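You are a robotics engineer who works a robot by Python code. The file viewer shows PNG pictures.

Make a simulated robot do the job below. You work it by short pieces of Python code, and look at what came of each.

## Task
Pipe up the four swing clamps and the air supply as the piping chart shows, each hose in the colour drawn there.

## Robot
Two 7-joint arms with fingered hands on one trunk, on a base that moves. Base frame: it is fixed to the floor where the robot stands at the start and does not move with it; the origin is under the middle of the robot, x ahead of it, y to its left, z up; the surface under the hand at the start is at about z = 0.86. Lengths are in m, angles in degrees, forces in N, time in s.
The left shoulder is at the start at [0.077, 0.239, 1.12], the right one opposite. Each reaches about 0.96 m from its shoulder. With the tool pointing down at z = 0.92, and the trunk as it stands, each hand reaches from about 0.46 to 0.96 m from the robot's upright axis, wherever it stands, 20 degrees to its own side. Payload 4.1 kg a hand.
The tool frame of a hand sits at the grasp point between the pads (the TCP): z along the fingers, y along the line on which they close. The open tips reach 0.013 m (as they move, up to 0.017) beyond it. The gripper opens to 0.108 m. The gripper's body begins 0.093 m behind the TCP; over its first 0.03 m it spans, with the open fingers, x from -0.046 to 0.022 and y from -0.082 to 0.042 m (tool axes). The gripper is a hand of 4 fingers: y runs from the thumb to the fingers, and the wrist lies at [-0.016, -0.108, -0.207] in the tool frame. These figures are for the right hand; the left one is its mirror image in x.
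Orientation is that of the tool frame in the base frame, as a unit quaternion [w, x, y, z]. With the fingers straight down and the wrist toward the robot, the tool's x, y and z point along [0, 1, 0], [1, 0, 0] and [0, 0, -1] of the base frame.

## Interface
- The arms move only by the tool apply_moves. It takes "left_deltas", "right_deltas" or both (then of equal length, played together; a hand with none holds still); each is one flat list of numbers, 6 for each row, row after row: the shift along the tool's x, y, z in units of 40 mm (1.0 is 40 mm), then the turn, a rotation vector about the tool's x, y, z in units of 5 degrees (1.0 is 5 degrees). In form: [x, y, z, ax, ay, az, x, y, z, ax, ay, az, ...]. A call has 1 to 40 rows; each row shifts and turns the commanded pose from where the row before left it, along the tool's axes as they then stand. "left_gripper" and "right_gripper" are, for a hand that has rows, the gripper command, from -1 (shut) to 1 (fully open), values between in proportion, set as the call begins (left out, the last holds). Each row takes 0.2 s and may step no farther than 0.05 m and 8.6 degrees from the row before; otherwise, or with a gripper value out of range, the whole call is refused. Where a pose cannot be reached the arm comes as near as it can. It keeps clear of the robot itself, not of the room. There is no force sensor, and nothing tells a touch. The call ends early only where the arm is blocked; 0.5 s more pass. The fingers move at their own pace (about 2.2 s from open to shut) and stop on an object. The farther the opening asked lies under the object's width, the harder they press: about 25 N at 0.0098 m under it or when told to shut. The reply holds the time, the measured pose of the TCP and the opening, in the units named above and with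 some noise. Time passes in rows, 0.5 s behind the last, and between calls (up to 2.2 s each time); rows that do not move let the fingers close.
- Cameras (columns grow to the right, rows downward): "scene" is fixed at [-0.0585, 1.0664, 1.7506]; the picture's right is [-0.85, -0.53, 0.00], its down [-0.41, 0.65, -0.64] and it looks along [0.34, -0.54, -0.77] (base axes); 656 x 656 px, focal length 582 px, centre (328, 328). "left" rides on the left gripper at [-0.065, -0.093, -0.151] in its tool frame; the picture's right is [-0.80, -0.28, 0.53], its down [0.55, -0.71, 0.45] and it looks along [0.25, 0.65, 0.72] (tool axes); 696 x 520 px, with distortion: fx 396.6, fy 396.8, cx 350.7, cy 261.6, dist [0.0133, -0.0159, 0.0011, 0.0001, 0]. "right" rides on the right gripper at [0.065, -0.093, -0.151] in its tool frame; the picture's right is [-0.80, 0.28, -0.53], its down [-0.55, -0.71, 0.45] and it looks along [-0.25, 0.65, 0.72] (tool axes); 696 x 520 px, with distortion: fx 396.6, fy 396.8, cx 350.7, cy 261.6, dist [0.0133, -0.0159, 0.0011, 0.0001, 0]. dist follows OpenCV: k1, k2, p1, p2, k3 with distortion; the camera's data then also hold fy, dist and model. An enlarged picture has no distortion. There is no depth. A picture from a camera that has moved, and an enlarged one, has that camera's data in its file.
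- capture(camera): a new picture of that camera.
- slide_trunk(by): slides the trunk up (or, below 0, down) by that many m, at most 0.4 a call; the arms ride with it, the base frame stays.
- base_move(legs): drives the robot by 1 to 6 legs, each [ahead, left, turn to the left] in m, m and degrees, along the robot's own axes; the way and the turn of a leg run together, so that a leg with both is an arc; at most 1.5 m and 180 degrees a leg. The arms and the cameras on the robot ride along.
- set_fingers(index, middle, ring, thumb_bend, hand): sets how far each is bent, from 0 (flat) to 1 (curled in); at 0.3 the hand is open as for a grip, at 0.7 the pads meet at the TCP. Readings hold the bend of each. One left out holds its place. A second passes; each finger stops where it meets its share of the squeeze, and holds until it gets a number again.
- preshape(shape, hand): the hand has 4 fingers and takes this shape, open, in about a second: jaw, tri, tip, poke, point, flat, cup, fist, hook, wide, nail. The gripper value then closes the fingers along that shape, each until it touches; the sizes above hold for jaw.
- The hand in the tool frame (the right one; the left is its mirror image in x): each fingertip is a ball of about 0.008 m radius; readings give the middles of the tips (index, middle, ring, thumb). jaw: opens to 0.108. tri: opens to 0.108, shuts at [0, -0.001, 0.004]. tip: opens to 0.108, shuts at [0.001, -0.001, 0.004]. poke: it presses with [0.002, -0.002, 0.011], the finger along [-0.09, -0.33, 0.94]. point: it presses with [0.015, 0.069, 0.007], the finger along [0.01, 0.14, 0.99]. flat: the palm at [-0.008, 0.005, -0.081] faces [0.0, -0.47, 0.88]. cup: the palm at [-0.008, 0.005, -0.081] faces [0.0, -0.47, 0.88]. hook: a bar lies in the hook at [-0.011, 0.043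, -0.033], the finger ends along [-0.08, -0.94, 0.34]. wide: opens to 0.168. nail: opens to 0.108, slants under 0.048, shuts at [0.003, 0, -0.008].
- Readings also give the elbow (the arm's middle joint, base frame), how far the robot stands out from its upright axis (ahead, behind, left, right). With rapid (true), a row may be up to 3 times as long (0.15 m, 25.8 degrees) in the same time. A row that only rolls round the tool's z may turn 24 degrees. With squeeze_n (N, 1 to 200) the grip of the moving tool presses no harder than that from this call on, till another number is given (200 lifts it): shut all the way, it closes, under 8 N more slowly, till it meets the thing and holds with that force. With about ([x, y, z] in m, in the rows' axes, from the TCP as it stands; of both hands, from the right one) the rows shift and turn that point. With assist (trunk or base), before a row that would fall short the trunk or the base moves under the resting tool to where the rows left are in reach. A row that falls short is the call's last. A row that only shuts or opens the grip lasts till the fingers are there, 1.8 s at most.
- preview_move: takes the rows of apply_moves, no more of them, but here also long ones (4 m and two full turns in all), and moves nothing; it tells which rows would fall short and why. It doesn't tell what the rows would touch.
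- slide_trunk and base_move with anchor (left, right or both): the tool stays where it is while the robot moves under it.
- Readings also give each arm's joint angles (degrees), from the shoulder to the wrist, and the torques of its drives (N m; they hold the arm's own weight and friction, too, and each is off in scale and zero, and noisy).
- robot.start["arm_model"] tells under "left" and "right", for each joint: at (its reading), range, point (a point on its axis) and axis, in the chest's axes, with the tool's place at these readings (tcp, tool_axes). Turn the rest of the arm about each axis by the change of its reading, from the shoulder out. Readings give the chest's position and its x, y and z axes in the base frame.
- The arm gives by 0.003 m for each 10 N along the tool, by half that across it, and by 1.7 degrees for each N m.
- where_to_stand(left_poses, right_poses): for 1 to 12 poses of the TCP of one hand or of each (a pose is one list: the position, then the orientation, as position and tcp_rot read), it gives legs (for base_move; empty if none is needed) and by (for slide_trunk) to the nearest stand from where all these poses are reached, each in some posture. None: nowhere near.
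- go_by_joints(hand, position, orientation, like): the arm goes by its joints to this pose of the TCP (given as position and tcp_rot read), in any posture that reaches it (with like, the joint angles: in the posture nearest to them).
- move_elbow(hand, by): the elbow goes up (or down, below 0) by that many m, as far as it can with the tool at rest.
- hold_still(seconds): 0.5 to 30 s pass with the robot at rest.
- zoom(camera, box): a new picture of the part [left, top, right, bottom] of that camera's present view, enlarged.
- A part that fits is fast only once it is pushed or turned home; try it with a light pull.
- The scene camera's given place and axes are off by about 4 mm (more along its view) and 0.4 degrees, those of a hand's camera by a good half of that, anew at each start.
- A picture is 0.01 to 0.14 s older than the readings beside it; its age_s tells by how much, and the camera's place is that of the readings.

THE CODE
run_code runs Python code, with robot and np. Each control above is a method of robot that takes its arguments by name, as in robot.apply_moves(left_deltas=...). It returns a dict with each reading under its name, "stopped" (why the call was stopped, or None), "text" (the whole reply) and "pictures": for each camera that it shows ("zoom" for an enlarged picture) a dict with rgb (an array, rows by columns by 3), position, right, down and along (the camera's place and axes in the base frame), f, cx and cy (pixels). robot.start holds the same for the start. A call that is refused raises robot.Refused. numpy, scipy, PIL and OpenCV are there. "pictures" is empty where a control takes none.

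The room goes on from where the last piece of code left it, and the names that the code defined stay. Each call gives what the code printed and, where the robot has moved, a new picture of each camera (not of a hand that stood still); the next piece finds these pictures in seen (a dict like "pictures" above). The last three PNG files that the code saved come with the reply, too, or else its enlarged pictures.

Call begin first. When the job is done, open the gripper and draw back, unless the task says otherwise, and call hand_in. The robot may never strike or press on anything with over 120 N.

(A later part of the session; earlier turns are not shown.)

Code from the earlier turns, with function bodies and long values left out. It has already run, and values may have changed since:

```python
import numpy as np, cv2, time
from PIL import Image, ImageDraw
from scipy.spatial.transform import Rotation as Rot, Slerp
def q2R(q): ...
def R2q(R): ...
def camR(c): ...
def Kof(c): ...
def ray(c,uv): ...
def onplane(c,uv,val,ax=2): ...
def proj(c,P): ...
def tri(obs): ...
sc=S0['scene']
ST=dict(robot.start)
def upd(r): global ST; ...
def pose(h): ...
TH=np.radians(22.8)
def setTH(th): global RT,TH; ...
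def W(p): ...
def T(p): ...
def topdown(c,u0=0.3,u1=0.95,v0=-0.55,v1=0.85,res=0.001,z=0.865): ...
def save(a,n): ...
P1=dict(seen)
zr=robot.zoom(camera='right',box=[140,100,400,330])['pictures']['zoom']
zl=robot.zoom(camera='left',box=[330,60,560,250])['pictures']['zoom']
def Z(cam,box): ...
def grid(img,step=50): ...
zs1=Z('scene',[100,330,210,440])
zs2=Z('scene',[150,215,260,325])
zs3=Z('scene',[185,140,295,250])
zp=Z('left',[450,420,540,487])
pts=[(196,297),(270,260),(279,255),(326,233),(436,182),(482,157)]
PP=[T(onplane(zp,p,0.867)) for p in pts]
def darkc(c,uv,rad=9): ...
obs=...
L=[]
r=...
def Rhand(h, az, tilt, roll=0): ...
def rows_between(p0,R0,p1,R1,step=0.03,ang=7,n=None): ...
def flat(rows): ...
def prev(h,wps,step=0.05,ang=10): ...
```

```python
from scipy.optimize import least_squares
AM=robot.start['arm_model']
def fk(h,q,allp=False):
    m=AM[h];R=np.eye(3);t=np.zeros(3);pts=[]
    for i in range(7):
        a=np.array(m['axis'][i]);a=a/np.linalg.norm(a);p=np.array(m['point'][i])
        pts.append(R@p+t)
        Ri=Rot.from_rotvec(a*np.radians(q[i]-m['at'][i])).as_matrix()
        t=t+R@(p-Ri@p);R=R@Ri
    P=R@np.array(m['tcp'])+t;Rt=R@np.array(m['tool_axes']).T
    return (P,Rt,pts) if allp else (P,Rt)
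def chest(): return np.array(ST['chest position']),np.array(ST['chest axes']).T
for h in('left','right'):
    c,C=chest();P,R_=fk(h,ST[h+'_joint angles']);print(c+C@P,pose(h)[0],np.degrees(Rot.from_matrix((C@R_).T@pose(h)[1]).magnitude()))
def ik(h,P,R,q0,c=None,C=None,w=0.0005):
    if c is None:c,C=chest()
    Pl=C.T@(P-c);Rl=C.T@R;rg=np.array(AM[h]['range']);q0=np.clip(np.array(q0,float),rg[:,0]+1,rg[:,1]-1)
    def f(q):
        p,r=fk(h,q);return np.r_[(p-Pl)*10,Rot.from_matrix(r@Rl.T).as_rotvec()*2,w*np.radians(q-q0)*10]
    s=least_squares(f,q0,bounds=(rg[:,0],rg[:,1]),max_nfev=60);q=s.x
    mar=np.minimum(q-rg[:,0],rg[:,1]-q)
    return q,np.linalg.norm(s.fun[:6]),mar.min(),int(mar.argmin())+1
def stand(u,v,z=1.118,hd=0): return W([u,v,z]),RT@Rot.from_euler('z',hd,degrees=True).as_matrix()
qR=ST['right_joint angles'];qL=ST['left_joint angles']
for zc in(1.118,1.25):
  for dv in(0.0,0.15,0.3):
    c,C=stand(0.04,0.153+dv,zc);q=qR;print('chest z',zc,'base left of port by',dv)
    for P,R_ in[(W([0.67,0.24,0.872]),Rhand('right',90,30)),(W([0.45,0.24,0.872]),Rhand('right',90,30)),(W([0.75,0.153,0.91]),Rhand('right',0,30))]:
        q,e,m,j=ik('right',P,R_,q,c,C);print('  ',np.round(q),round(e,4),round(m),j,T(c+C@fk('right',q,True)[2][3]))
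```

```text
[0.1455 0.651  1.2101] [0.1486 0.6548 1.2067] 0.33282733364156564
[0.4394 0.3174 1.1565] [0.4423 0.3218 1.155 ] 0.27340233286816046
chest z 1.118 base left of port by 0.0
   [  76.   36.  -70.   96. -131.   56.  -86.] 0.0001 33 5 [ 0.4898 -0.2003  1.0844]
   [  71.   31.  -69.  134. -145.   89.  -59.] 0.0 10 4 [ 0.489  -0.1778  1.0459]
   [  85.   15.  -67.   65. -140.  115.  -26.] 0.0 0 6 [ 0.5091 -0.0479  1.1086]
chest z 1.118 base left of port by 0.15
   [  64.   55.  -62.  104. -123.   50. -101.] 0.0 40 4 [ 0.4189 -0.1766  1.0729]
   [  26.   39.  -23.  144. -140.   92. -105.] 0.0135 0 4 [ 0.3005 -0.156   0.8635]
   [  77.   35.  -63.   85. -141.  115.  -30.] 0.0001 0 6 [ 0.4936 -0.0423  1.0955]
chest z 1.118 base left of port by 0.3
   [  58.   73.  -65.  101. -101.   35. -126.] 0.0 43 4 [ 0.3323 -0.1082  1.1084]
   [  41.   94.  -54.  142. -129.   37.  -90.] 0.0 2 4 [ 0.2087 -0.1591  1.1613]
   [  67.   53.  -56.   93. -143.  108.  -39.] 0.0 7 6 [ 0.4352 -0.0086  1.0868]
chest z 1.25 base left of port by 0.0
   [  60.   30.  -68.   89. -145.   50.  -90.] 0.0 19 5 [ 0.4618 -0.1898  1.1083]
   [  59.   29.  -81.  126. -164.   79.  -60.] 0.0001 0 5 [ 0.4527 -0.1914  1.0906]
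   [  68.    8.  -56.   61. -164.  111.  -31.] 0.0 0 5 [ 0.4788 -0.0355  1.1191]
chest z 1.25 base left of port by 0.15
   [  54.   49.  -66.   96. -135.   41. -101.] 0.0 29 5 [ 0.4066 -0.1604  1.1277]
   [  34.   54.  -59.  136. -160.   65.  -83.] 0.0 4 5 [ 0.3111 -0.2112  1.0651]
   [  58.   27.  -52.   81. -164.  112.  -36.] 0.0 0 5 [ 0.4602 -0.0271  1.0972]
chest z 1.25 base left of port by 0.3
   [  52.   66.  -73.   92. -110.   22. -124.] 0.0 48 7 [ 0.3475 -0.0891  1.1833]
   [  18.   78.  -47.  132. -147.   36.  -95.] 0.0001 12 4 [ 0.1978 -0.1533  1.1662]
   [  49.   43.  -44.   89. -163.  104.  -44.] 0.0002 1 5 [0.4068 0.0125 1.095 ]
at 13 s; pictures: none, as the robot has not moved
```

```python
def ikbest(h,P,R,q0,c,C):
    Pl=C.T@(P-c);Rl=C.T@R;rg=np.array(AM[h]['range']);q0=np.clip(np.array(q0,float),rg[:,0]+1,rg[:,1]-1)
    def f(q):
        p,r=fk(h,q);mar=np.minimum(q-rg[:,0],rg[:,1]-q)
        return np.r_[(p-Pl)*100,Rot.from_matrix(r@Rl.T).as_rotvec()*20,np.maximum(0,40-mar)**2*0.0002,0.0001*(q-q0)]
    s=least_squares(f,q0,bounds=(rg[:,0],rg[:,1]),max_nfev=60);q=s.x
    mar=np.minimum(q-rg[:,0],rg[:,1]-q)
    return q,np.linalg.norm(s.fun[:6]),mar.min(),int(mar.argmin())+1
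for tilt in(25,35):
 for zc in(1.05,1.15):
  for ub,dv in((0.04,0.2),(0.04,0.35),(0.04,0.5),(-0.04,0.35)):
    c,C=stand(ub,dv,zc)
    q,e,m,j=ikbest('right',W([0.75,0,0.91]),Rhand('right',0,tilt),[67,53,-56,93,-143,108,-39],c,C);print(tilt,zc,ub,dv,np.round(q),round(e,3),round(m),j,T(c+C@fk('right',q,True)[2][3]))
```

```text
25 1.05 0.04 0.2 [ 113.   41. -115.   81.  -96.   84.  -24.] 0.0 31 6 [ 0.4619 -0.1203  1.2435]
25 1.05 0.04 0.35 [ 108.   60. -112.   86. -106.   81.  -34.] 0.0 34 6 [ 0.4162 -0.0873  1.2262]
25 1.05 0.04 0.5 [  82.   76.  -77.   82. -123.   85.  -55.] 0.004 30 6 [ 0.3532 -0.0395  1.1365]
25 1.05 -0.04 0.35 [ 101.   52. -104.   66. -108.   81.  -46.] 0.002 34 6 [ 0.3738 -0.0536  1.1855]
25 1.15 0.04 0.2 [ 103.   38. -113.   80. -104.   82.  -18.] 0.0 33 6 [ 0.4886 -0.1168  1.2757]
25 1.15 0.04 0.35 [  96.   57. -108.   86. -114.   79.  -27.] 0.002 36 6 [ 0.441  -0.0887  1.2607]
25 1.15 0.04 0.5 [  74.   72.  -80.   82. -127.   79.  -48.] 0.001 36 6 [ 0.3662 -0.0363  1.1942]
25 1.15 -0.04 0.35 [  90.   49.  -99.   65. -116.   78.  -41.] 0.0 37 6 [ 0.3888 -0.0553  1.2197]
35 1.05 0.04 0.2 [ 113.   42. -114.   88. -105.   84.  -11.] 0.0 31 6 [ 0.4599 -0.1263  1.2442]
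35 1.05 0.04 0.35 [ 106.   62. -109.   94. -116.   81.  -22.] 0.0 34 6 [ 0.4085 -0.103   1.2186]
35 1.05 0.04 0.5 [  75.   78.  -70.   90. -131.   82.  -46.] 0.003 33 6 [ 0.3328 -0.0568  1.12  ]
35 1.05 -0.04 0.35 [  99.   56. -101.   75. -118.   79.  -33.] 0.001 36 6 [ 0.3634 -0.0758  1.1794]
35 1.15 0.04 0.2 [ 103.   38. -113.   87. -113.   82.   -4.] 0.0 33 6 [ 0.4883 -0.1194  1.2746]
35 1.15 0.04 0.35 [  96.   58. -109.   92. -124.   78.  -14.] 0.0 37 6 [ 0.4363 -0.0962  1.2599]
35 1.15 0.04 0.5 [  78.   74.  -89.   88. -133.   72.  -33.] 0.005 31 5 [ 0.3562 -0.0418  1.2121]
35 1.15 -0.04 0.35 [  88.   52.  -96.   73. -126.   77.  -28.] 0.0 38 5 [ 0.3792 -0.0749  1.2129]
at 13 s; pictures: none, as the robot has not moved
```

```python
print('chart BL',T(tri([(sc,(118,288)),(P1['left'],(441,62))])[0]),'TR',T(tri([(sc,(121,14)),(P1['right'],(693,48))])[0]))
def basepose():
    x,y,hd=ST['robot x, y, heading'];return T([x,y,0])[:2],hd-np.degrees(TH)
CMD={}
def sync(h=None):
    for k in ([h] if h else ['left','right']): CMD[k]=pose(k)
def base_to(u,v,hd=0,**kw):
    (u0,v0),h0=basepose();a=np.radians(h0);du,dv=u-u0,v-v0
    legs=[[float(du*np.cos(a)+dv*np.sin(a)),float(-du*np.sin(a)+dv*np.cos(a)),0.]]
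    if abs(hd-h0)>1.5: legs.append([0,0,float(hd-h0)])
    r=upd(robot.base_move(legs=legs,**kw));sync();print('base',basepose());return r
def gv(w): return float(np.clip(w/0.108*2-1,-1,1))
def mv(h,wps,step=0.03,ang=7,grip=None,n=None,hold=0,frm='cmd',quiet=False,**kw):
    if frm!='cmd': sync(h)
    p,R=CMD[h];rows=[]
    for p1,R1 in wps:
        p1=p if p1 is None else np.array(p1,float);R1=R if R1 is None else R1
        rows+=rows_between(p,R,p1,R1,step,ang,n);p,R=p1,R1
    rows+=[[0]*6]*hold
    ok=True
    for i in range(0,len(rows),40):
        a={h+'_deltas':flat(rows[i:i+40])};a.update(kw)
        if grip is not None:a[h+'_gripper']=grip
        r=upd(robot.apply_moves(**a))
        if r.get('stopped'): ok=False;print(r['text'].split('\n')[0]);break
    pm,Rm=pose(h)
    if ok: CMD[h]=(p,R)
    else: sync(h)
    if not quiet or not ok: print(h,'at',T(pm),'err mm',np.round(T(pm-p)*1000,1),'deg',np.round(np.degrees(T(Rot.from_matrix(Rm@R.T).as_rotvec())),1),'w',ST[h+'_grip_width'],'q',np.round(ST[h+'_joint angles']))
    return ok
base_to(0.03,0.45)
print(T(pose('right')[0]),T(pose('left')[0]))
mv('right',[(W([0.64,0.22,1.02]),Rhand('right',90,30))],grip=gv(0.04))
mv('left',[(W([0.60,0.66,1.05]),None)])
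```

```text
chart BL [0.847  0.3598 0.9977] TR [ 0.9216 -0.0491  1.2967]
base (array([0.0292, 0.4516]), np.float64(0.3999999999999986))
[0.6537 0.5471 1.1543] [0.509  0.9667 1.2066]
right at [0.6376 0.2161 1.0203] err mm [-2.4 -3.9  0.3] deg [-0.3 -0.1  0.1] w 0.0384 q [  60.   84.  -49.  106.  -88.   49. -131.]
left at [0.6006 0.6593 1.0488] err mm [ 0.6 -0.7 -1.2] deg [ 0.3  0.  -0.2] w 0.0123 q [  65.   63.  -39.  135.   65. -101.   76.]
at 22 s; pictures: scene, right, left
```

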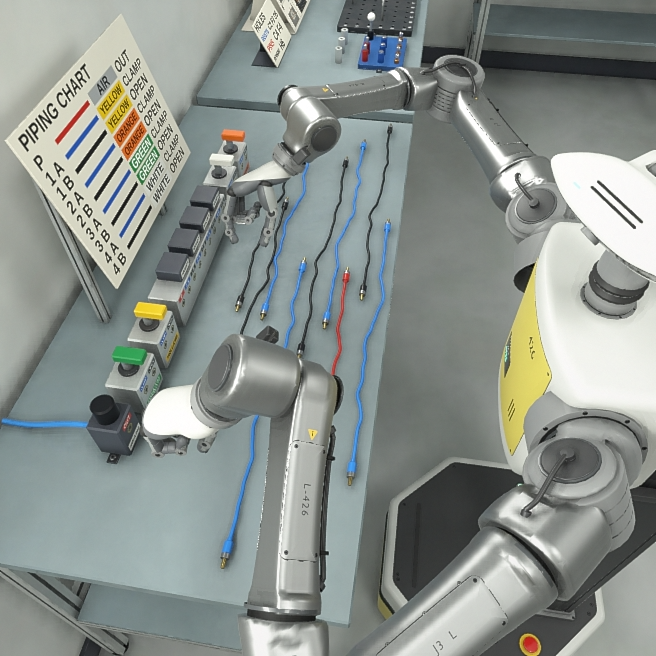

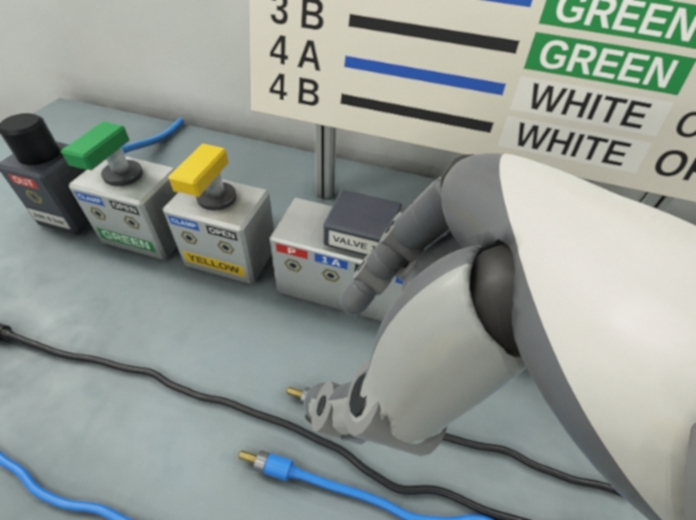

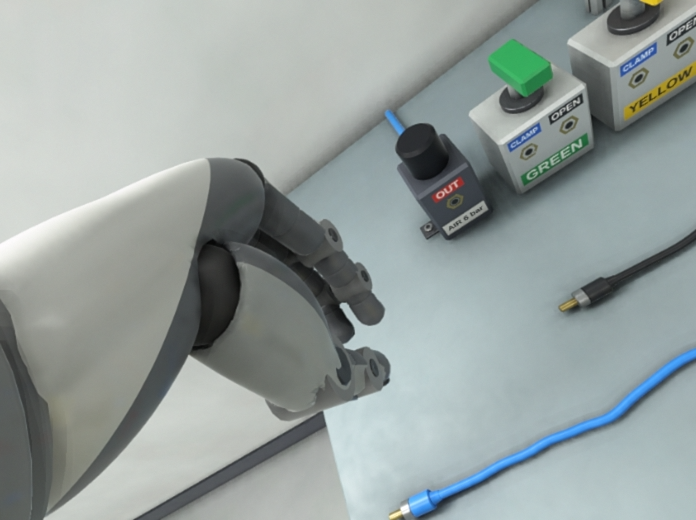

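```python
names=['AIR','GC','GO','YC','YO','P','1A','1B','2A','2B','3A','3B','4A','4B','WC','WO','OC','OO']
vs=[0.5797,0.5034,0.4654,0.4026,0.3646,0.2986,0.2622,0.2265,0.1902,0.1533,0.1171,0.0809,0.0435,0.0066,-0.066,-0.104,-0.167,-0.205]
PORT={n:W([0.7672-0.0082*v,v,0.905]) for n,v in zip(names,vs)}
for n,uv in dict(WC=(277,305),WO=(302,245),OC=(342,155),OO=(364,102)).items():
    p=onplane(zs3,uv,0.9045);print(n,T(p));PORT[n]=p
def projv(c,P):
    X=(P-c['position'])@camR(c);x=X[...,0]/X[...,2];y=X[...,1]/X[...,2]
    if c.get('dist') is not None:
        k1,k2,p1,p2,k3=c['dist'];r2=x*x+y*y;s=1+k1*r2+k2*r2*r2
        x,y=x*s+2*p1*x*y+p2*(r2+2*x*x),y*s+p1*(r2+2*y*y)+2*p2*x*y
    return np.stack([x*c['f']+c['cx'],y*c.get('fy',c['f'])+c['cy']],-1)
def rect(c,P0,e1,e2,n1,n2,res):
    a=(np.arange(-n1,n1+1))*res;b=(np.arange(-n2,n2+1))*res
    P=P0+a[None,:,None]*e1+b[:,None,None]*e2;uv=projv(c,P).astype('f4')
    return cv2.remap(c['rgb'],uv[...,0],uv[...,1],cv2.INTER_LINEAR)
def facepatch(c,P0,n=110,res=0.00015): return rect(c,P0,W([0,-1,0]),np.array([0,0,-1.]),n,n,res)
def zoom_at(cam,P,half,c=None):
    if c is None:c=robot.capture(camera=cam)['pictures'][cam]
    x,y=proj(c,P);H,Wd=c['rgb'].shape[:2];hx=half;hy=half*H/Wd
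    x=np.clip(x,hx,Wd-hx);y=np.clip(y,hy,H-hy)
    return Z(cam,[x-hx,y-hy,x+hx,y+hy])
ims=[]
for cam,n in(('right','P'),('right','YC'),('left','AIR'),('left','GO'),('scene','3A'),('scene','OC')):
    z=zoom_at(cam,PORT[n],58);ims.append(facepatch(z,PORT[n]))
save(np.hstack(ims),'a.png')
```

```text
WC [ 0.7669 -0.0599  0.9045]
WO [ 0.7674 -0.0991  0.9045]
OC [ 0.7673 -0.1609  0.9045]
OO [ 0.7678 -0.1988  0.9045]
at 22 s; pictures: a.png
```

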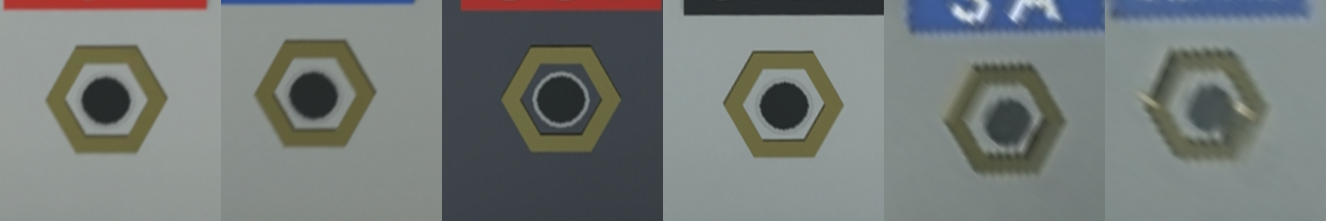

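```python
def findport(c,P0,srch=0.007,res=0.00015,occ=None):
    n=int((srch+0.0045)/res);pt=facepatch(c,P0,n,res);g=pt.astype('f4').mean(2)
    m=int(0.0043/res);yy,xx=np.mgrid[-m:m+1,-m:m+1]*res;rr=np.hypot(xx,yy)
    tp=np.clip((rr-0.0035)/0.0004+0.5,0,1).astype('f4');mask=(rr<0.0043).astype('f4')
    s=cv2.matchTemplate(g,tp,cv2.TM_CCOEFF_NORMED,mask=mask);s[~np.isfinite(s)]=0;s[s>1.01]=0
    iy,ix=np.unravel_index(s.argmax(),s.shape);sc_=s[iy,ix]
    if min(iy,ix)<1 or iy>=s.shape[0]-1 or ix>=s.shape[1]-1: return None,0
    dx=(s[iy,ix-1]-s[iy,ix+1])/(2*(s[iy,ix-1]-2*sc_+s[iy,ix+1]));dy=(s[iy-1,ix]-s[iy+1,ix])/(2*(s[iy-1,ix]-2*sc_+s[iy+1,ix]))
    P=P0+(ix+dx+m-n)*res*W([0,-1,0])+(iy+dy+m-n)*res*np.array([0,0,-1.])
    return proj(c,P),float(sc_)
def handmask(cam,uv):
    x,y=uv
    if cam=='right': x=696-x
    if cam=='scene': return False
    return cv2.pointPolygonTest(np.array([(0,225),(200,145),(270,150),(400,300),(400,420),(300,520),(0,520)],'f4'),(float(x),float(y)),False)>0
SUR=[]
def survey(cam,only=None,mins=0.85):
    c=robot.capture(camera=cam)['pictures'][cam];H,Wd=c['rgb'].shape[:2];o=[];zs=[]
    for n in (only or names):
        P=PORT[n]
        if (P-c['position'])@c['along']<0.05: continue
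        X=(P-c['position'])@camR(c)
        if abs(X[0]/X[2])>1 or abs(X[1]/X[2])>0.8: continue
        uv=proj(c,P)
        if not(15<uv[0]<Wd-15 and 15<uv[1]<H-15) or handmask(cam,uv): continue
        z=None
        for zz in zs:
            u2=proj(zz,P)
            if 70<u2[0]<zz['rgb'].shape[1]-70 and 70<u2[1]<zz['rgb'].shape[0]-70: z=zz
        if z is None: z=zoom_at(cam,P,80,c);zs.append(z)
        u2,s=findport(z,P)
        if s>mins:
            d=camR(z).T@ray(z,u2)[1];o.append((n,d[:2]/d[2],s))
    SUR.append(dict(cam=cam,pos=np.array(c['position']),R=camR(c),obs=o));print(cam,[(n,round(s,2)) for n,_,s in o])
t0=time.time()
survey('right');survey('left');survey('scene',mins=0.75);print(time.time()-t0)
mv('left',[(W([0.62,0.55,1.02]),Rhand('left',-90,30))]);survey('left')
mv('right',[(W([0.66,0.0,1.0]),Rhand('right',90,10))]);survey('right')
mv('right',[(W([0.62,0.10,0.96]),Rhand('right',45,30))]);survey('right')
mv('right',[(W([0.68,0.15,0.95]),Rhand('right',0,30))]);survey('right')
print(time.time()-t0)
```

```text
right [('AIR', 0.91), ('GC', 0.97), ('GO', 0.97), ('YC', 0.97), ('YO', 0.97), ('P', 0.98)]
left [('AIR', 0.95), ('GC', 0.98), ('GO', 0.98), ('YC', 0.98)]
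scene [('AIR', 0.91), ('GC', 0.95), ('GO', 0.96), ('YC', 0.95), ('YO', 0.94), ('P', 0.94), ('1A', 0.93), ('1B', 0.9), ('2A', 0.9), ('2B', 0.92), ('3A', 0.92), ('3B', 0.92), ('4A', 0.85), ('OO', 0.84)]
11.763895988464355
left at [0.6182 0.5496 1.0199] err mm [-1.8 -0.4 -0.1] deg [ 0.   0.2 -0.2] w 0.0123 q [ 53.  52. -34. 134.  56. -83.  88.]
left [('GO', 0.98), ('YC', 0.98), ('YO', 0.98)]
right at [ 0.6615 -0.0005  0.9993] err mm [ 1.5 -0.5 -0.7] deg [ 0.2 -0.1  0.3] w 0.0384 q [  52.   93.  -48.   88.  -80.   54. -167.]
right [('1A', 0.98), ('1B', 0.98), ('2A', 0.98), ('2B', 0.98), ('3A', 0.98), ('3B', 0.98), ('4A', 0.98)]
right at [0.6221 0.0975 0.9601] err mm [ 2.1 -2.5  0.1] deg [0.2 0.1 0.2] w 0.0385 q [  52.   92.  -47.  121. -123.   64.  -71.]
right [('1B', 0.98), ('2A', 0.98), ('2B', 0.98), ('3A', 0.98), ('3B', 0.98), ('4A', 0.98), ('4B', 0.98)]
right at [0.6803 0.1475 0.9491] err mm [ 0.3 -2.5 -0.9] deg [0.3 0.  0.2] w 0.0385 q [  72.   62.  -60.  108. -133.  112.  -31.]
right [('1B', 0.96), ('2A', 0.95), ('2B', 0.95), ('3A', 0.95), ('3B', 0.95)]
38.7974967956543
at 31 s; pictures: scene, right, left, 089_zoom.png, 090_zoom.png, 091_zoom.png
```

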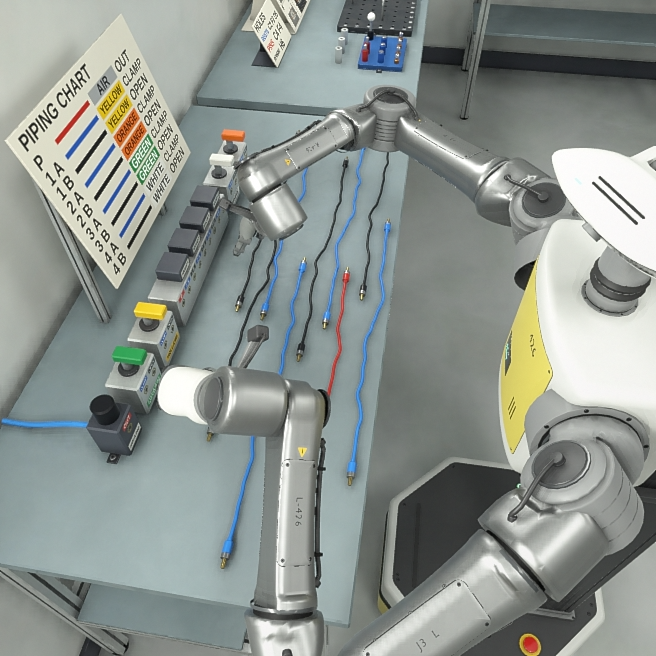

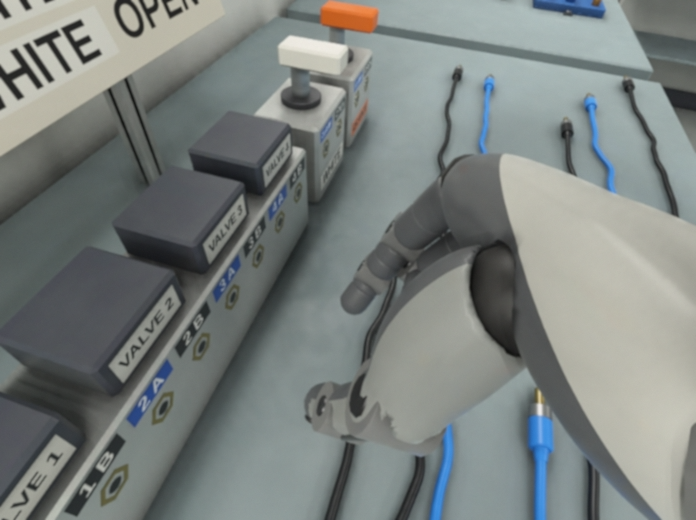

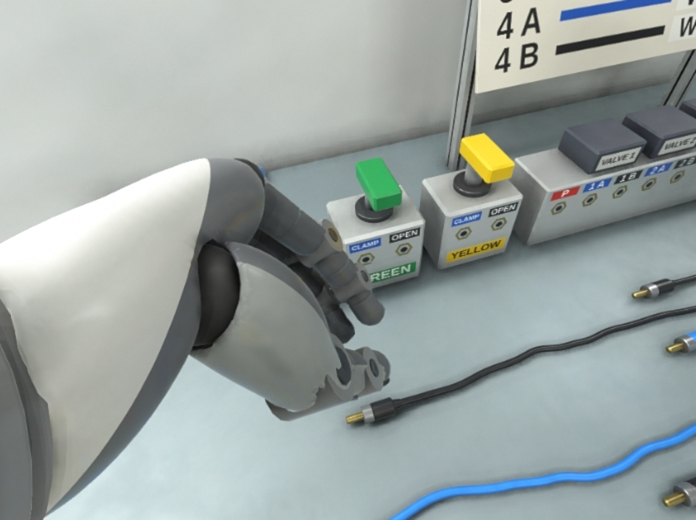

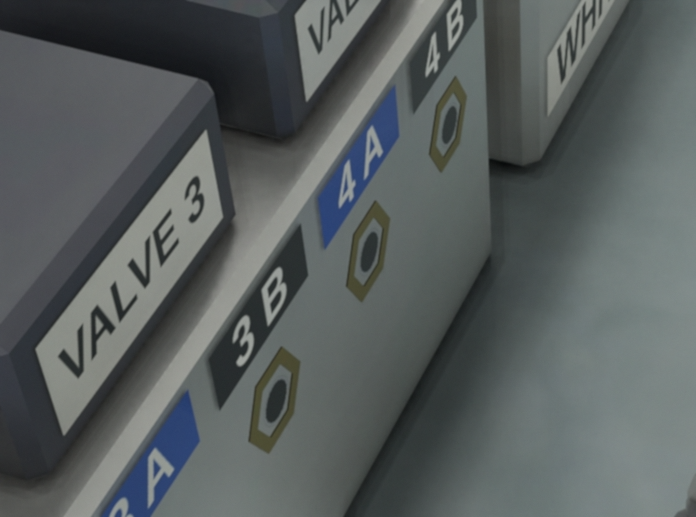

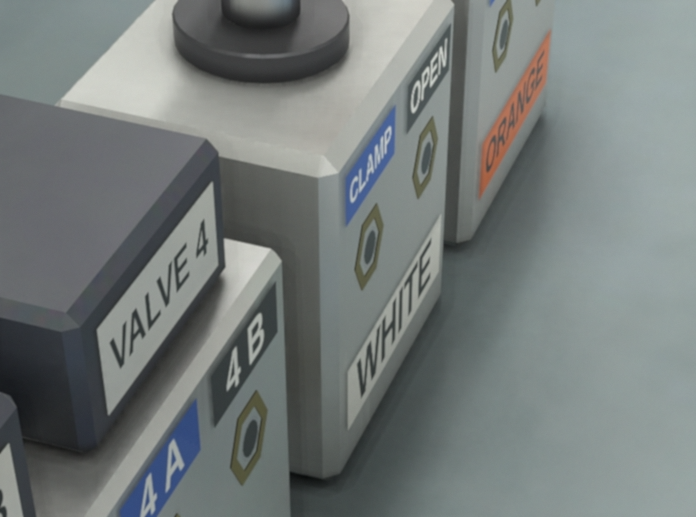

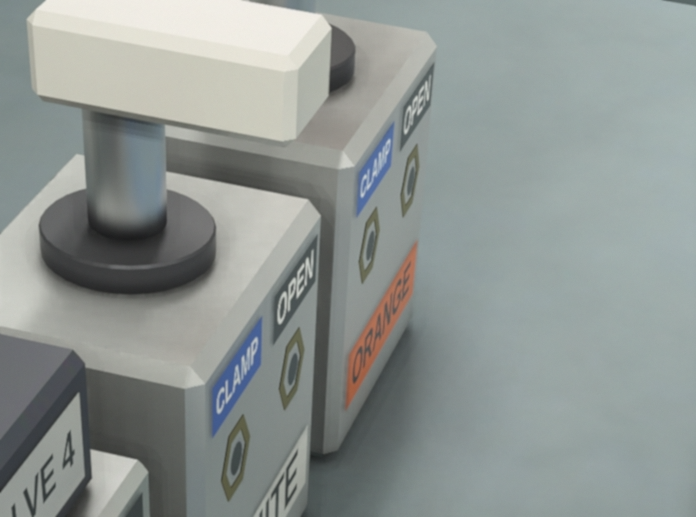

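```python
def blank(): save(np.zeros((8,8,3),'u1'),'x.png')
mv('right',[(W([0.60,0.05,1.0]),Rhand('right',50,25)),(W([0.60,-0.12,1.0]),Rhand('right',60,25))],quiet=True);survey('right');survey('scene',mins=0.8)
mv('right',[(W([0.52,-0.15,1.05]),Rhand('right',75,20))],quiet=True);survey('right')
mv('left',[(W([0.62,0.42,1.0]),Rhand('left',-80,30))],quiet=True);survey('left')
mv('left',[(W([0.66,0.42,0.97]),Rhand('left',-40,30))],quiet=True);survey('left')
mv('left',[(W([0.55,0.45,1.1]),Rhand('left',-70,15))],quiet=True);survey('left')
mv('left',[(W([0.66,0.58,0.98]),Rhand('left',-50,30))],quiet=True);survey('left')
mv('left',[(W([0.62,0.70,1.03]),Rhand('left',-90,15))],quiet=True);survey('left')
mv('right',[(W([0.55,0.1,1.05]),Rhand('right',90,20))],quiet=True);survey('right');survey('scene',mins=0.8)
mv('right',[(W([0.64,0.30,0.98]),Rhand('right',70,30))],quiet=True);survey('right')
blank()
```

```text
right [('3B', 0.98), ('4A', 0.98), ('4B', 0.98), ('WC', 0.98), ('WO', 0.98), ('OC', 0.98)]
scene [('AIR', 0.91), ('GC', 0.95), ('GO', 0.96), ('YC', 0.95), ('YO', 0.94), ('P', 0.94), ('1A', 0.93), ('1B', 0.9), ('2A', 0.91), ('2B', 0.92), ('3A', 0.92), ('3B', 0.92), ('4A', 0.86), ('4B', 0.83), ('WC', 0.85), ('OO', 0.84)]
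right [('2B', 0.98), ('3A', 0.98), ('3B', 0.98), ('4A', 0.98), ('4B', 0.98), ('WC', 0.98), ('WO', 0.97), ('OC', 0.98), ('OO', 0.98)]
left [('YO', 0.99), ('P', 0.99), ('1A', 0.99), ('1B', 0.99), ('2A', 0.98), ('2B', 0.98), ('3A', 0.98)]
left [('GO', 0.99), ('YC', 0.98), ('YO', 0.99), ('P', 0.98)]
left [('GC', 0.98), ('GO', 0.98), ('YC', 0.98), ('YO', 0.99), ('P', 0.99), ('1A', 0.98), ('1B', 0.98), ('2A', 0.99)]
left [('AIR', 0.94), ('GC', 0.99), ('GO', 0.98)]
left [('AIR', 0.94), ('GC', 0.99), ('GO', 0.99), ('YC', 0.99)]
right [('GC', 0.97), ('GO', 0.97), ('YC', 0.97), ('YO', 0.97), ('P', 0.97), ('1A', 0.97), ('1B', 0.98), ('2A', 0.97), ('2B', 0.98)]
scene [('AIR', 0.91), ('GC', 0.95), ('GO', 0.96), ('YC', 0.95), ('YO', 0.94), ('P', 0.94), ('1A', 0.93), ('1B', 0.9), ('2A', 0.91), ('2B', 0.93), ('3A', 0.92), ('3B', 0.92), ('4A', 0.86), ('4B', 0.83), ('WC', 0.85), ('OO', 0.84)]
right [('GC', 0.98), ('GO', 0.99), ('YC', 0.98), ('YO', 0.98), ('P', 0.98)]
at 51 s; pictures: scene, right, left, x.png
```

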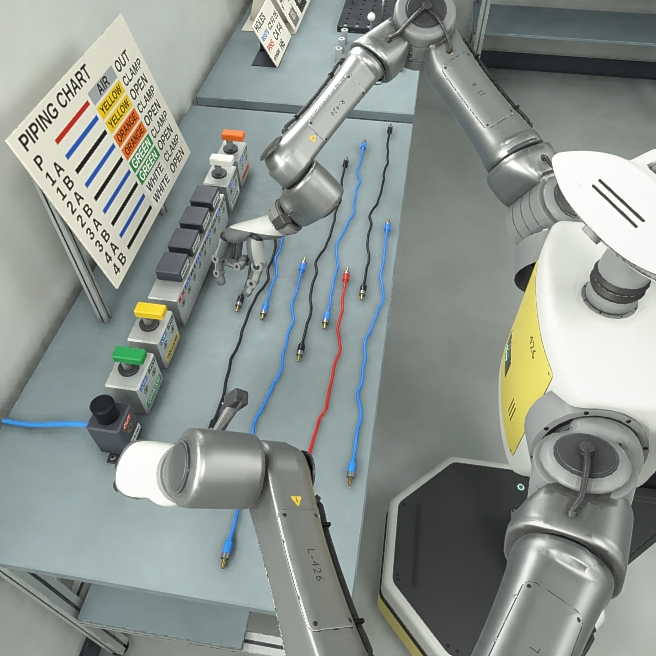

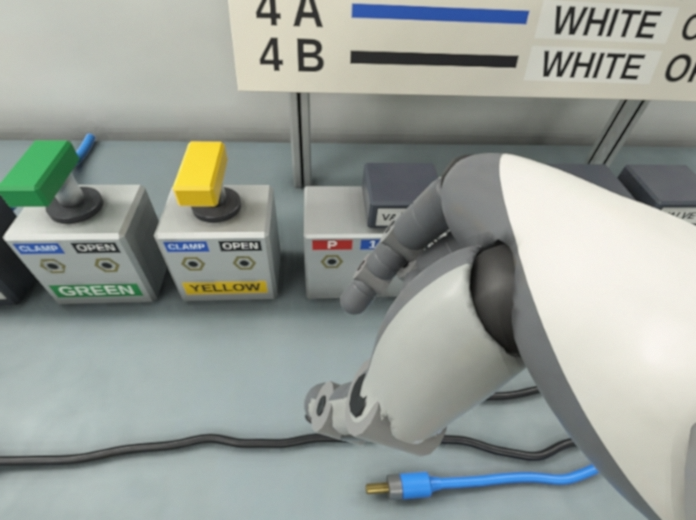

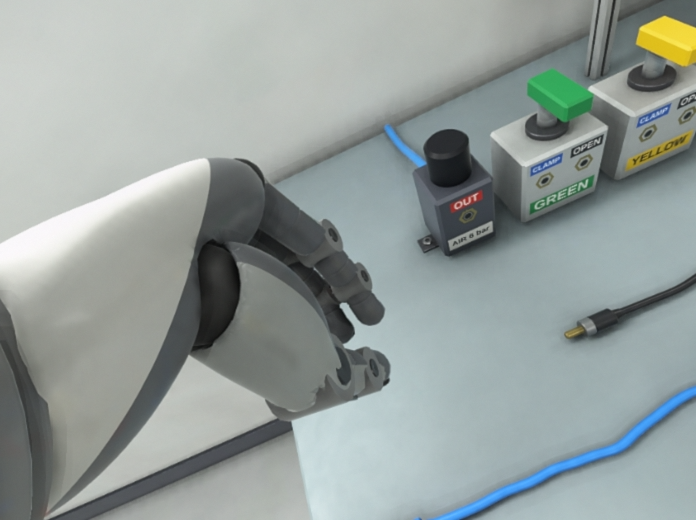

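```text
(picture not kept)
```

```python
def BA():
    cams=['left','right','scene'];N=len(SUR);P0=np.array([PORT[n] for n in names])
    def unpack(x): return x[:18].reshape(3,6),x[18:18+54].reshape(18,3),x[72:72+6*N].reshape(N,6)
    def f(x):
        M,dP,E=unpack(x);res=[];P=P0+dP*1e-3
        for i,s in enumerate(SUR):
            m=M[cams.index(s['cam'])]
            R=s['R']@Rot.from_rotvec(np.radians(m[3:])).as_matrix();p=s['pos']+s['R']@m[:3]*1e-3
            if s['cam']!='scene':
                Re=Rot.from_rotvec(np.radians(E[i,3:])).as_matrix();tcp=p+R@np.array([0,0.038,0.185]);p=tcp+Re@(p-tcp)+E[i,:3]*1e-3;R=Re@R
            for n,d,_ in s['obs']:
                X=(P[names.index(n)]-p)@R;res+=list((X[:2]/X[2]-d)*X[2]/0.00012)
        res+=list((E[:,:3]/1.1).ravel())+list((E[:,3:]/0.15).ravel())
        res+=list(M[:2,:3].ravel()/2.5)+list(M[:2,3:].ravel()/0.25)+list(M[2,:3]/5)+list(M[2,3:]/0.4)
        res+=list((P[:,2]-P[:,2].mean())/0.0001)
        Pt=P@RT;A=np.c_[Pt[:,1],np.ones(18)];co=np.linalg.lstsq(A,Pt[:,0],rcond=None)[0];res+=list((Pt[:,0]-A@co)/0.0005)
        res+=list(dP.ravel()/30)
        return np.array(res)
    s=least_squares(f,np.zeros(72+6*N),loss='soft_l1',f_scale=2);M,dP,E=unpack(s.x)
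    nobs=2*sum(len(q['obs']) for q in SUR);print('rms mm',np.sqrt(np.mean(s.fun[:nobs]**2))*0.12,'max',np.abs(s.fun[:nobs]).max()*0.12)
    cov=np.linalg.inv(s.jac.T@s.jac);sd=np.sqrt(np.diag(cov));print('mount',M,'\nsd',sd[:18].reshape(3,6),sd[18:21]);print('pose noise',E[[q['cam']!='scene' for q in SUR]].std(0))
    return M,P0+dP*1e-3
MOUNT,PP=BA()
for n,p in zip(names,PP): print(n,T(p))
Pt=PP@RT;print(np.degrees(np.polyfit(Pt[:,1],Pt[:,0],1)[0]))
```

```text
rms mm 0.011529067723090787 max 0.037487487580387766
mount [[-0.778   0.0017 -2.9237  0.0354  0.0183 -0.0486]
 [ 1.0233  0.6819  1.0006  0.0599 -0.2766  0.049 ]
 [-0.3824 -1.2536  0.4882  0.0129  0.1168  0.2674]] 
sd [[1.0463 1.3131 1.4    0.1602 0.1144 0.097 ]
 [0.8934 1.2402 1.3642 0.1432 0.0992 0.092 ]
 [3.8592 2.7641 2.7417 0.1176 0.1937 0.1858]] [0.9539 0.988  1.7088]
pose noise [0.4928 0.6764 0.4313 0.0629 0.0342 0.036 ]
AIR [0.7604 0.5783 0.9098]
GC [0.7605 0.5025 0.9098]
GO [0.7605 0.4645 0.9098]
YC [0.7606 0.4026 0.9098]
YO [0.7607 0.3647 0.9098]
P [0.7609 0.2977 0.9098]
1A [0.7609 0.2618 0.9097]
1B [0.7609 0.2257 0.9098]
2A [0.761  0.1898 0.9098]
2B [0.7611 0.1537 0.9098]
3A [0.7611 0.1177 0.9098]
3B [0.7612 0.0817 0.9098]
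4A [0.7613 0.0456 0.9098]
4B [0.7613 0.0096 0.9098]
WC [ 0.7615 -0.0576  0.9098]
WO [ 0.7615 -0.0957  0.9098]
OC [ 0.7616 -0.1579  0.9098]
OO [ 0.7617 -0.196   0.9098]
-0.09855773137582828
at 51 s; pictures: none, as the robot has not moved
```

```python
for n,p in zip(names,PP): PORT[n]=p
setTH(np.radians(22.9))
def fix(c,cam):
    c=dict(c);m=MOUNT[['left','right','scene'].index(cam)];R=camR(c)
    c['position']=np.array(c['position'])+R@m[:3]*1e-3;R=R@Rot.from_rotvec(np.radians(m[3:])).as_matrix()
    c['right'],c['down'],c['along']=R.T;c['cam']=cam;return c
def cap(cam): return fix(robot.capture(camera=cam)['pictures'][cam],cam)
def zm(cam,P,half=58,c=None): return fix(zoom_at(cam,P,half,c or cap(cam)),cam)
DIM=dict(rp=0.0029,lp=0.014,rc=0.0071,lc=0.021,rs=0.0068,ls=0.039,ch=0.0008)
def contour(c,tip,d,D=None,sleeve=1.0):
    D=D or DIM;C=c['position'];w=C-(tip-d*0.015);ax=w@d;e=w-ax*d;dist=np.linalg.norm(e);e/=dist;sd=np.cross(d,e);k=ax/dist
    P=[];Tn=[];Wt=[]
    def line(s0,s1,r,n,wt):
        if s1<=s0: return
        s=np.linspace(s0,s1,n)[:,None]
        for sg in(-1,1): P.append(tip-d*s+sg*r*sd+e*r*r/dist);Tn.append(np.tile(d,(n,1)));Wt.append(np.full(n,wt))
    def arc(s,r,a0,a1,n,wt):
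        a=np.radians(np.linspace(a0,a1,n))[:,None];P.append(tip-d*s+r*(np.cos(a)*e+np.sin(a)*sd));Tn.append(-np.sin(a)*e+np.cos(a)*sd);Wt.append(np.full(n,wt))
    line(0.0015,D['lp']-0.0005-max(0,-k)*0.0065,D['rp'],12,1.5)
    line(D['lp']+0.0005,D['lc']-0.0005,D['rc'],7,1)
    if sleeve: line(D['lc']+0.001,D['ls']-0.002,D['rs'],14,sleeve)
    if abs(k)<1: rr,ss=D['rp']-D['ch'],0
    else: rr,ss=D['rp'],D['ch']
    if k>0: arc(ss,rr,120,240,8,1.5);arc(D['lp'],D['rc'],100,145,4,1);arc(D['lp'],D['rc'],215,260,4,1)
    else: arc(ss,rr,-60,60,8,1.5)
    arc(D['lp'],D['rc'],-70,70,12,0.7);arc(D['lc'],D['rc'],-70,70,12,1)
    if sleeve: arc(D['ls']-0.0005,D['rs'],-60,60,8,0.5*sleeve)
    P=np.vstack(P);Tn=np.vstack(Tn);Wt=np.concatenate(Wt)
    uv=projv(c,P);t=projv(c,P+Tn*1e-4)-uv;t/=np.linalg.norm(t,axis=1)[:,None]+1e-12
    return uv,np.c_[-t[:,1],t[:,0]],Wt
from scipy.ndimage import map_coordinates
from scipy.optimize import minimize
def grads(c,sig):
    key=('g',round(sig,2))
    if key not in c:
        a=np.sqrt(c['rgb'].astype('f4')/255);Y=a.mean(2);I=np.dstack([Y,2.5*((a[...,0]+a[...,1])/2-a[...,2]),1.5*(a[...,0]-a[...,1])])
        I=cv2.GaussianBlur(I,(0,0),sig);gx=cv2.Sobel(I,cv2.CV_32F,1,0,ksize=3)/8*sig*2.5;gy=cv2.Sobel(I,cv2.CV_32F,0,1,ksize=3)/8*sig*2.5
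        c[key]=np.dstack([(gx*gx).sum(2),(gx*gy).sum(2),(gy*gy).sum(2)])
    return c[key]
def escore(c,tip,d,sigmm,D=None,sleeve=1.0):
    sig=max(1.0,round(sigmm*1e-3*c['f']/np.linalg.norm(c.setdefault('ref',tip)-c['position']),1))
    G=grads(c,sig);uv,n,w=contour(c,tip,d,D,sleeve)
    g=[map_coordinates(G[...,i],[uv[:,1],uv[:,0]],order=1,cval=0) for i in range(3)]
    a=g[0]*n[:,0]**2+2*g[1]*n[:,0]*n[:,1]+g[2]*n[:,1]**2;b=g[0]+g[2]-a
    m=np.sqrt(np.maximum(a-b,0));return float((w*m/(m+0.1)).sum()/w.sum())
def dvec(az,el=0):
    a,e=np.radians(az),np.radians(el);return W([np.cos(a)*np.cos(e),np.sin(a)*np.cos(e),np.sin(e)])
def azel(d):
    t=T(d);return np.degrees(np.arctan2(t[1],t[0])),np.degrees(np.arcsin(t[2]))
def brass(c):
    a=c['rgb'].astype('f4');b=(np.minimum(a[...,0]*1.0,a[...,1]*1.15)-a[...,2])/(a.mean(2)+25)
    return cv2.morphologyEx(((b>0.2)&(a[...,0]<1.6*a[...,1])).astype('u1'),cv2.MORPH_OPEN,np.ones((3,3),'u1'))
def pinblob(c,P):
    n,lab,st,ce=cv2.connectedComponentsWithStats(cv2.morphologyEx(brass(c),cv2.MORPH_CLOSE,np.ones((7,7),'u1')));uv=proj(c,P);s=c['f']/np.linalg.norm(P-c['position'])
    best=None
    for i in range(1,n):
        ar=st[i,4]/s/s*1e6
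        if 15<ar<140:
            dd=np.linalg.norm(ce[i]-uv)
            if best is None or dd<best[0]: best=(dd,ce[i])
    return None if best is None else best[1]
ZP=0.867
def fit_table(c,mid,az,span=25):
    # mid: guess of the pin's middle
    uv=pinblob(c,mid)
    if uv is not None: mid=onplane(c,uv,ZP)
    def mk(x): d=dvec(x[2]*3);return mid+W([x[0],x[1],0])*1e-3+d*0.007,d
    c0=sorted([(-escore(c,*mk((a,b,z/3)),0.7),(a,b,z/3)) for a in(-1.2,0,1.2) for b in(-1.2,0,1.2) for z in np.arange(az-span,az+span+1,4)])[:3]
    out=[]
    for _,x in c0:
        for sg in(0.5,0.2):
            s=minimize(lambda x:-escore(c,*mk(x),sg),x,method='Nelder-Mead',options=dict(initial_simplex=np.vstack([x,x+np.eye(3)*sg]),xatol=0.02,fatol=1e-4));x=s.x
        out.append((s.fun,tuple(x)))
    f,x=min(out);tip,d=mk(x);return tip,d,-f
def overlay(c,tip,d,half=0.035,size=400,extra=[]):
    im=c['rgb'].copy();uv,n,w=contour(c,tip,d);ce=proj(c,tip-d*0.012);s=half*c['f']/np.linalg.norm(tip-c['position']);k=size/(2*s)
    M=np.array([[k,0,size/2-k*ce[0]],[0,k,size/2-k*ce[1]]]);im=cv2.warpAffine(im,M,(size,size),flags=cv2.INTER_AREA if k<1 else cv2.INTER_LINEAR)
    for p in uv: cv2.circle(im,tuple(np.round((M@np.r_[p,1])*4).astype(int)),4,(255,0,255),-1,cv2.LINE_AA,2)
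    for P in extra: cv2.drawMarker(im,tuple(np.round(M@np.r_[proj(c,P),1]).astype(int)),(0,255,0),cv2.MARKER_CROSS,9,1)
    return im
mv('right',[(W([0.655,0.17,0.94]),Rhand('right',90,30))],quiet=True)
ims=[]
for cam in('right','scene'):
    z=zm(cam,W([0.668,0.25,ZP]),70 if cam=='right' else 50);t0=time.time();tip,d,s=fit_table(z,W([0.668,0.258,ZP]),90);print(cam,T(tip),azel(d),s,time.time()-t0);ims.append(overlay(z,tip,d,size=500))
save(np.hstack(ims),'a.png')
```

```text
right [0.668  0.2662 0.867 ] (np.float64(90.24701721043434), np.float64(0.0)) 0.552971989809347 1.0952997207641602
scene [0.6685 0.2661 0.867 ] (np.float64(90.09699089490987), np.float64(0.0)) 0.5218832903696691 0.7501122951507568
at 53 s; pictures: scene, right, a.png
```

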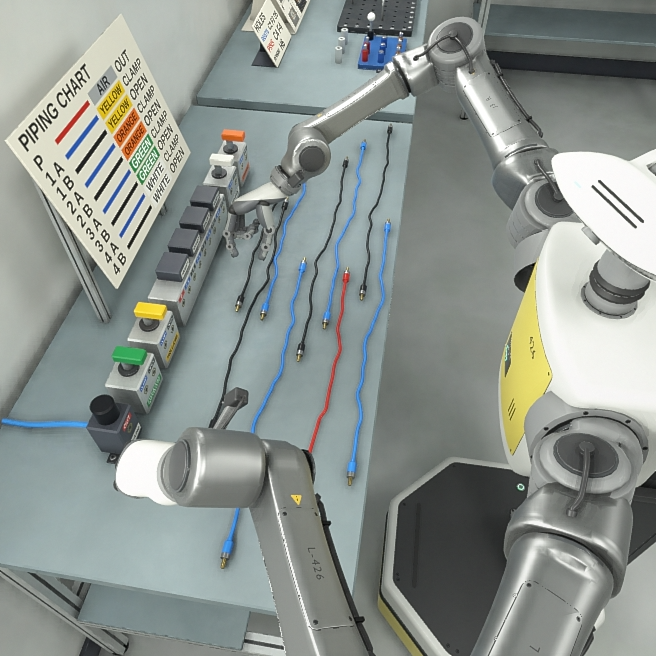

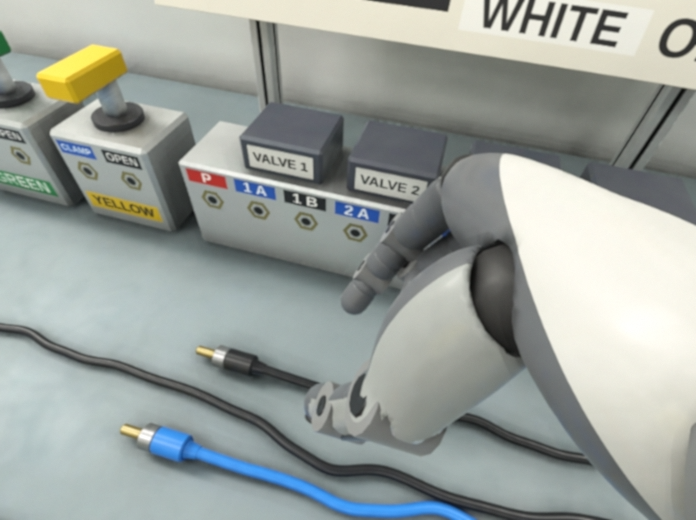

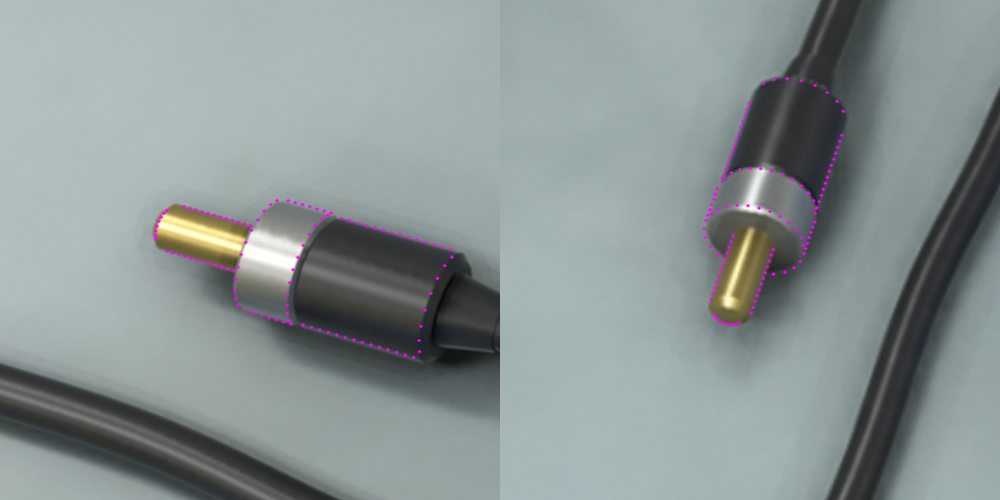

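```python
z=zm('right',W([0.668,0.25,ZP]),70);tip,d,s=fit_table(z,W([0.668,0.258,ZP]),90)
keys=list(DIM)
def fD(x):
    D={k:DIM[k]+x[3+i]*1e-3 for i,k in enumerate(keys)};return -escore(z,tip+W([x[0],x[1],0])*1e-3,dvec(90+x[2]*3),0.15,D)
s=minimize(fD,np.zeros(10),method='Nelder-Mead',options=dict(initial_simplex=np.vstack([np.zeros(10),np.eye(10)*0.2]),maxfev=2000))
print(s.fun,s.x[:3],{k:round(DIM[k]+s.x[3+i]*1e-3,5) for i,k in enumerate(keys)})
SG={'right':1,'left':-1}
def pinchpt(h): return np.array([0.0005*SG[h],-0.001,0.0035])
TILT=30;YAW0=3.5;SGRIP=0.030;ZB=0.8685
def grasp_pose(h,tip,d,side=0.0):
    az=azel(d)[0];R=Rhand(h,az-SG[h]*YAW0,TILT);c=tip-d*SGRIP+side*dvec(az+90);c[2]=ZB
    return c-R@pinchpt(h),R
UP=np.array([0,0,1.])
p,R=grasp_pose('right',tip,d,side=-0.002)
mv('right',[(p+UP*0.04,R),(p+UP*0.02,R)],step=0.02,grip=gv(0.024),frm='meas',hold=2)
z=zm('right',tip-d*0.02,80);tip2,d2,s=fit_table(z,tip-d*0.007,90);print(T(tip2),azel(d2),s,ST['right_fingertips'])
save(overlay(z,tip2,d2,size=500),'a.png')
```

```text
-0.5283020980404635 [ 0.0839  0.0569 -0.1383] {'rp': np.float64(0.00283), 'lp': np.float64(0.01389), 'rc': np.float64(0.00691), 'lc': np.float64(0.02119), 'rs': np.float64(0.00692), 'ls': np.float64(0.03924), 'ch': np.float64(0.00062)}
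right at [0.6704 0.234  0.8911] err mm [-0.6 -0.  -0.2] deg [-0.2 -0.1  0.4] w 0.0233 q [ 100.   74. -120.  102. -100.   12. -107.]
[0.6695 0.265  0.867 ] (np.float64(89.64240507676422), np.float64(0.0)) 0.48005978190091453 [[0.0003, 0.0202, 0.0041], [-0.0096, -0.0044, -0.0505], [-0.0262, -0.0077, -0.0594], [-0.0017, -0.0209, 0.0024]]
at 55 s; pictures: scene, right, a.png
```

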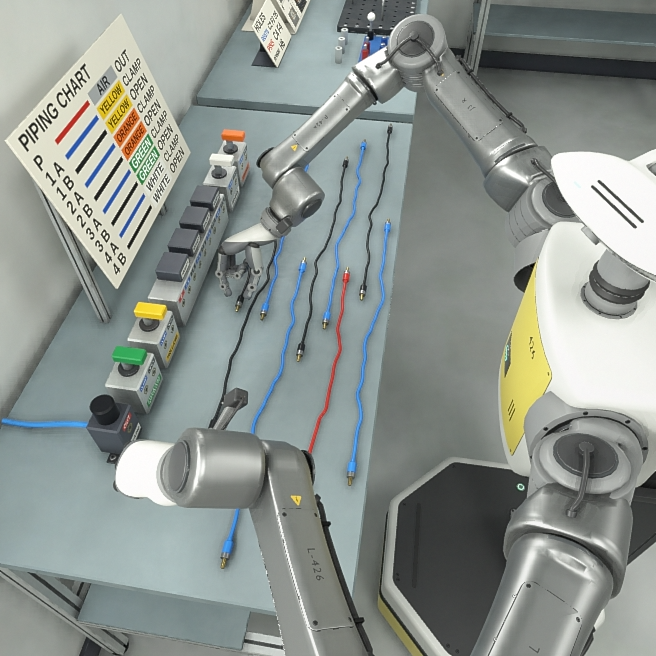

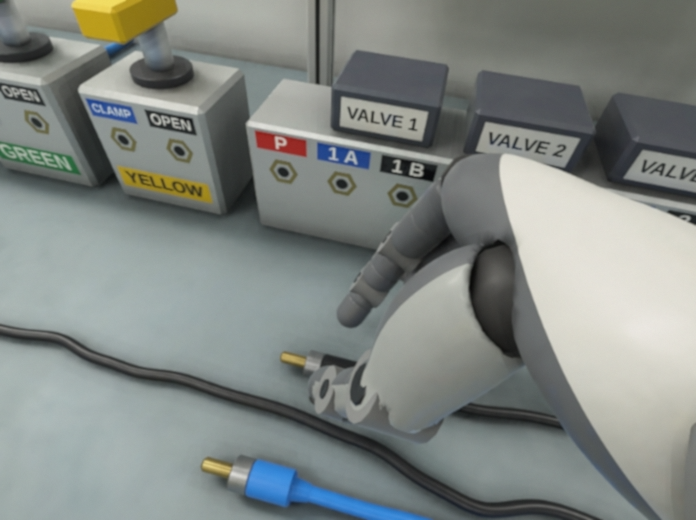

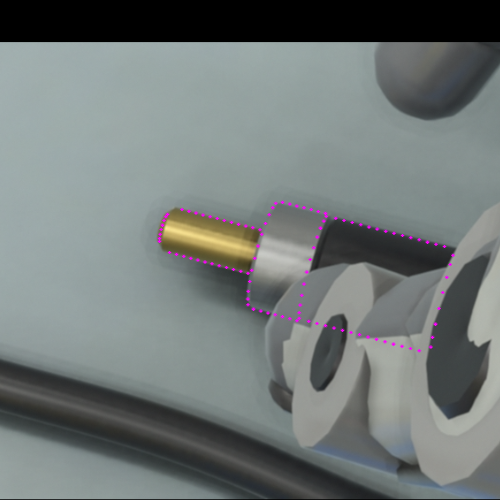

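```python
DIM.update(rp=0.00283,lp=0.0139,rc=0.00695,lc=0.0212,rs=0.0069,ls=0.0393,ch=0.0007)
p,R=grasp_pose('right',tip2,d2,side=-0.0015)
mv('right',[(p,R)],step=0.007,frm='meas',hold=1)
za=Z('right',[250,270,430,405]);zb=zm('scene',tip2-d2*0.03,40)
r=upd(robot.apply_moves(right_deltas=[0]*6*3,right_gripper=-1));print(r['right_grip_width'],r['right_fingertips'],T(pose('right')[0]))
zc=Z('right',[250,270,430,405])
mv('right',[(p+UP*0.04,R)],step=0.008,hold=1);print(ST['right_fingertips'])
zd=Z('right',[250,270,430,405]);ze=zm('scene',tip2-d2*0.03+UP*0.04,40)
def rs(a,h): return cv2.resize(a,(int(a.shape[1]*h/a.shape[0]),h),interpolation=cv2.INTER_AREA)
def strip(zs,h=330): return np.hstack([rs(z['rgb'] if isinstance(z,dict) else z,h) for z in zs])
save(strip([za,zc,zd]),'a.png');save(strip([zb,ze],450),'b.png')
```

```text
right at [0.6725 0.2343 0.8743] err mm [0.8 1.6 3. ] deg [0.3 0.  0. ] w 0.0239 q [  97.   73. -117.  102. -105.   12. -101.]
0.0052 [[0.0011, 0.0065, 0.004], [-0.0102, -0.0036, -0.06], [-0.0267, -0.0057, -0.0686], [0.0001, -0.0139, 0.0033]] [0.6726 0.234  0.8741]
right at [0.6723 0.2328 0.9128] err mm [0.6 0.  1.5] deg [0.2 0.1 0.2] w 0.0 q [ 100.   76. -117.  103.  -93.   14. -113.]
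[[0.0025, 0.0029, 0.0031], [-0.008, -0.0037, -0.0578], [-0.027, -0.0069, -0.0668], [0.0021, -0.0055, 0.0026]]
at 60 s; pictures: scene, right, a.png, b.png
```

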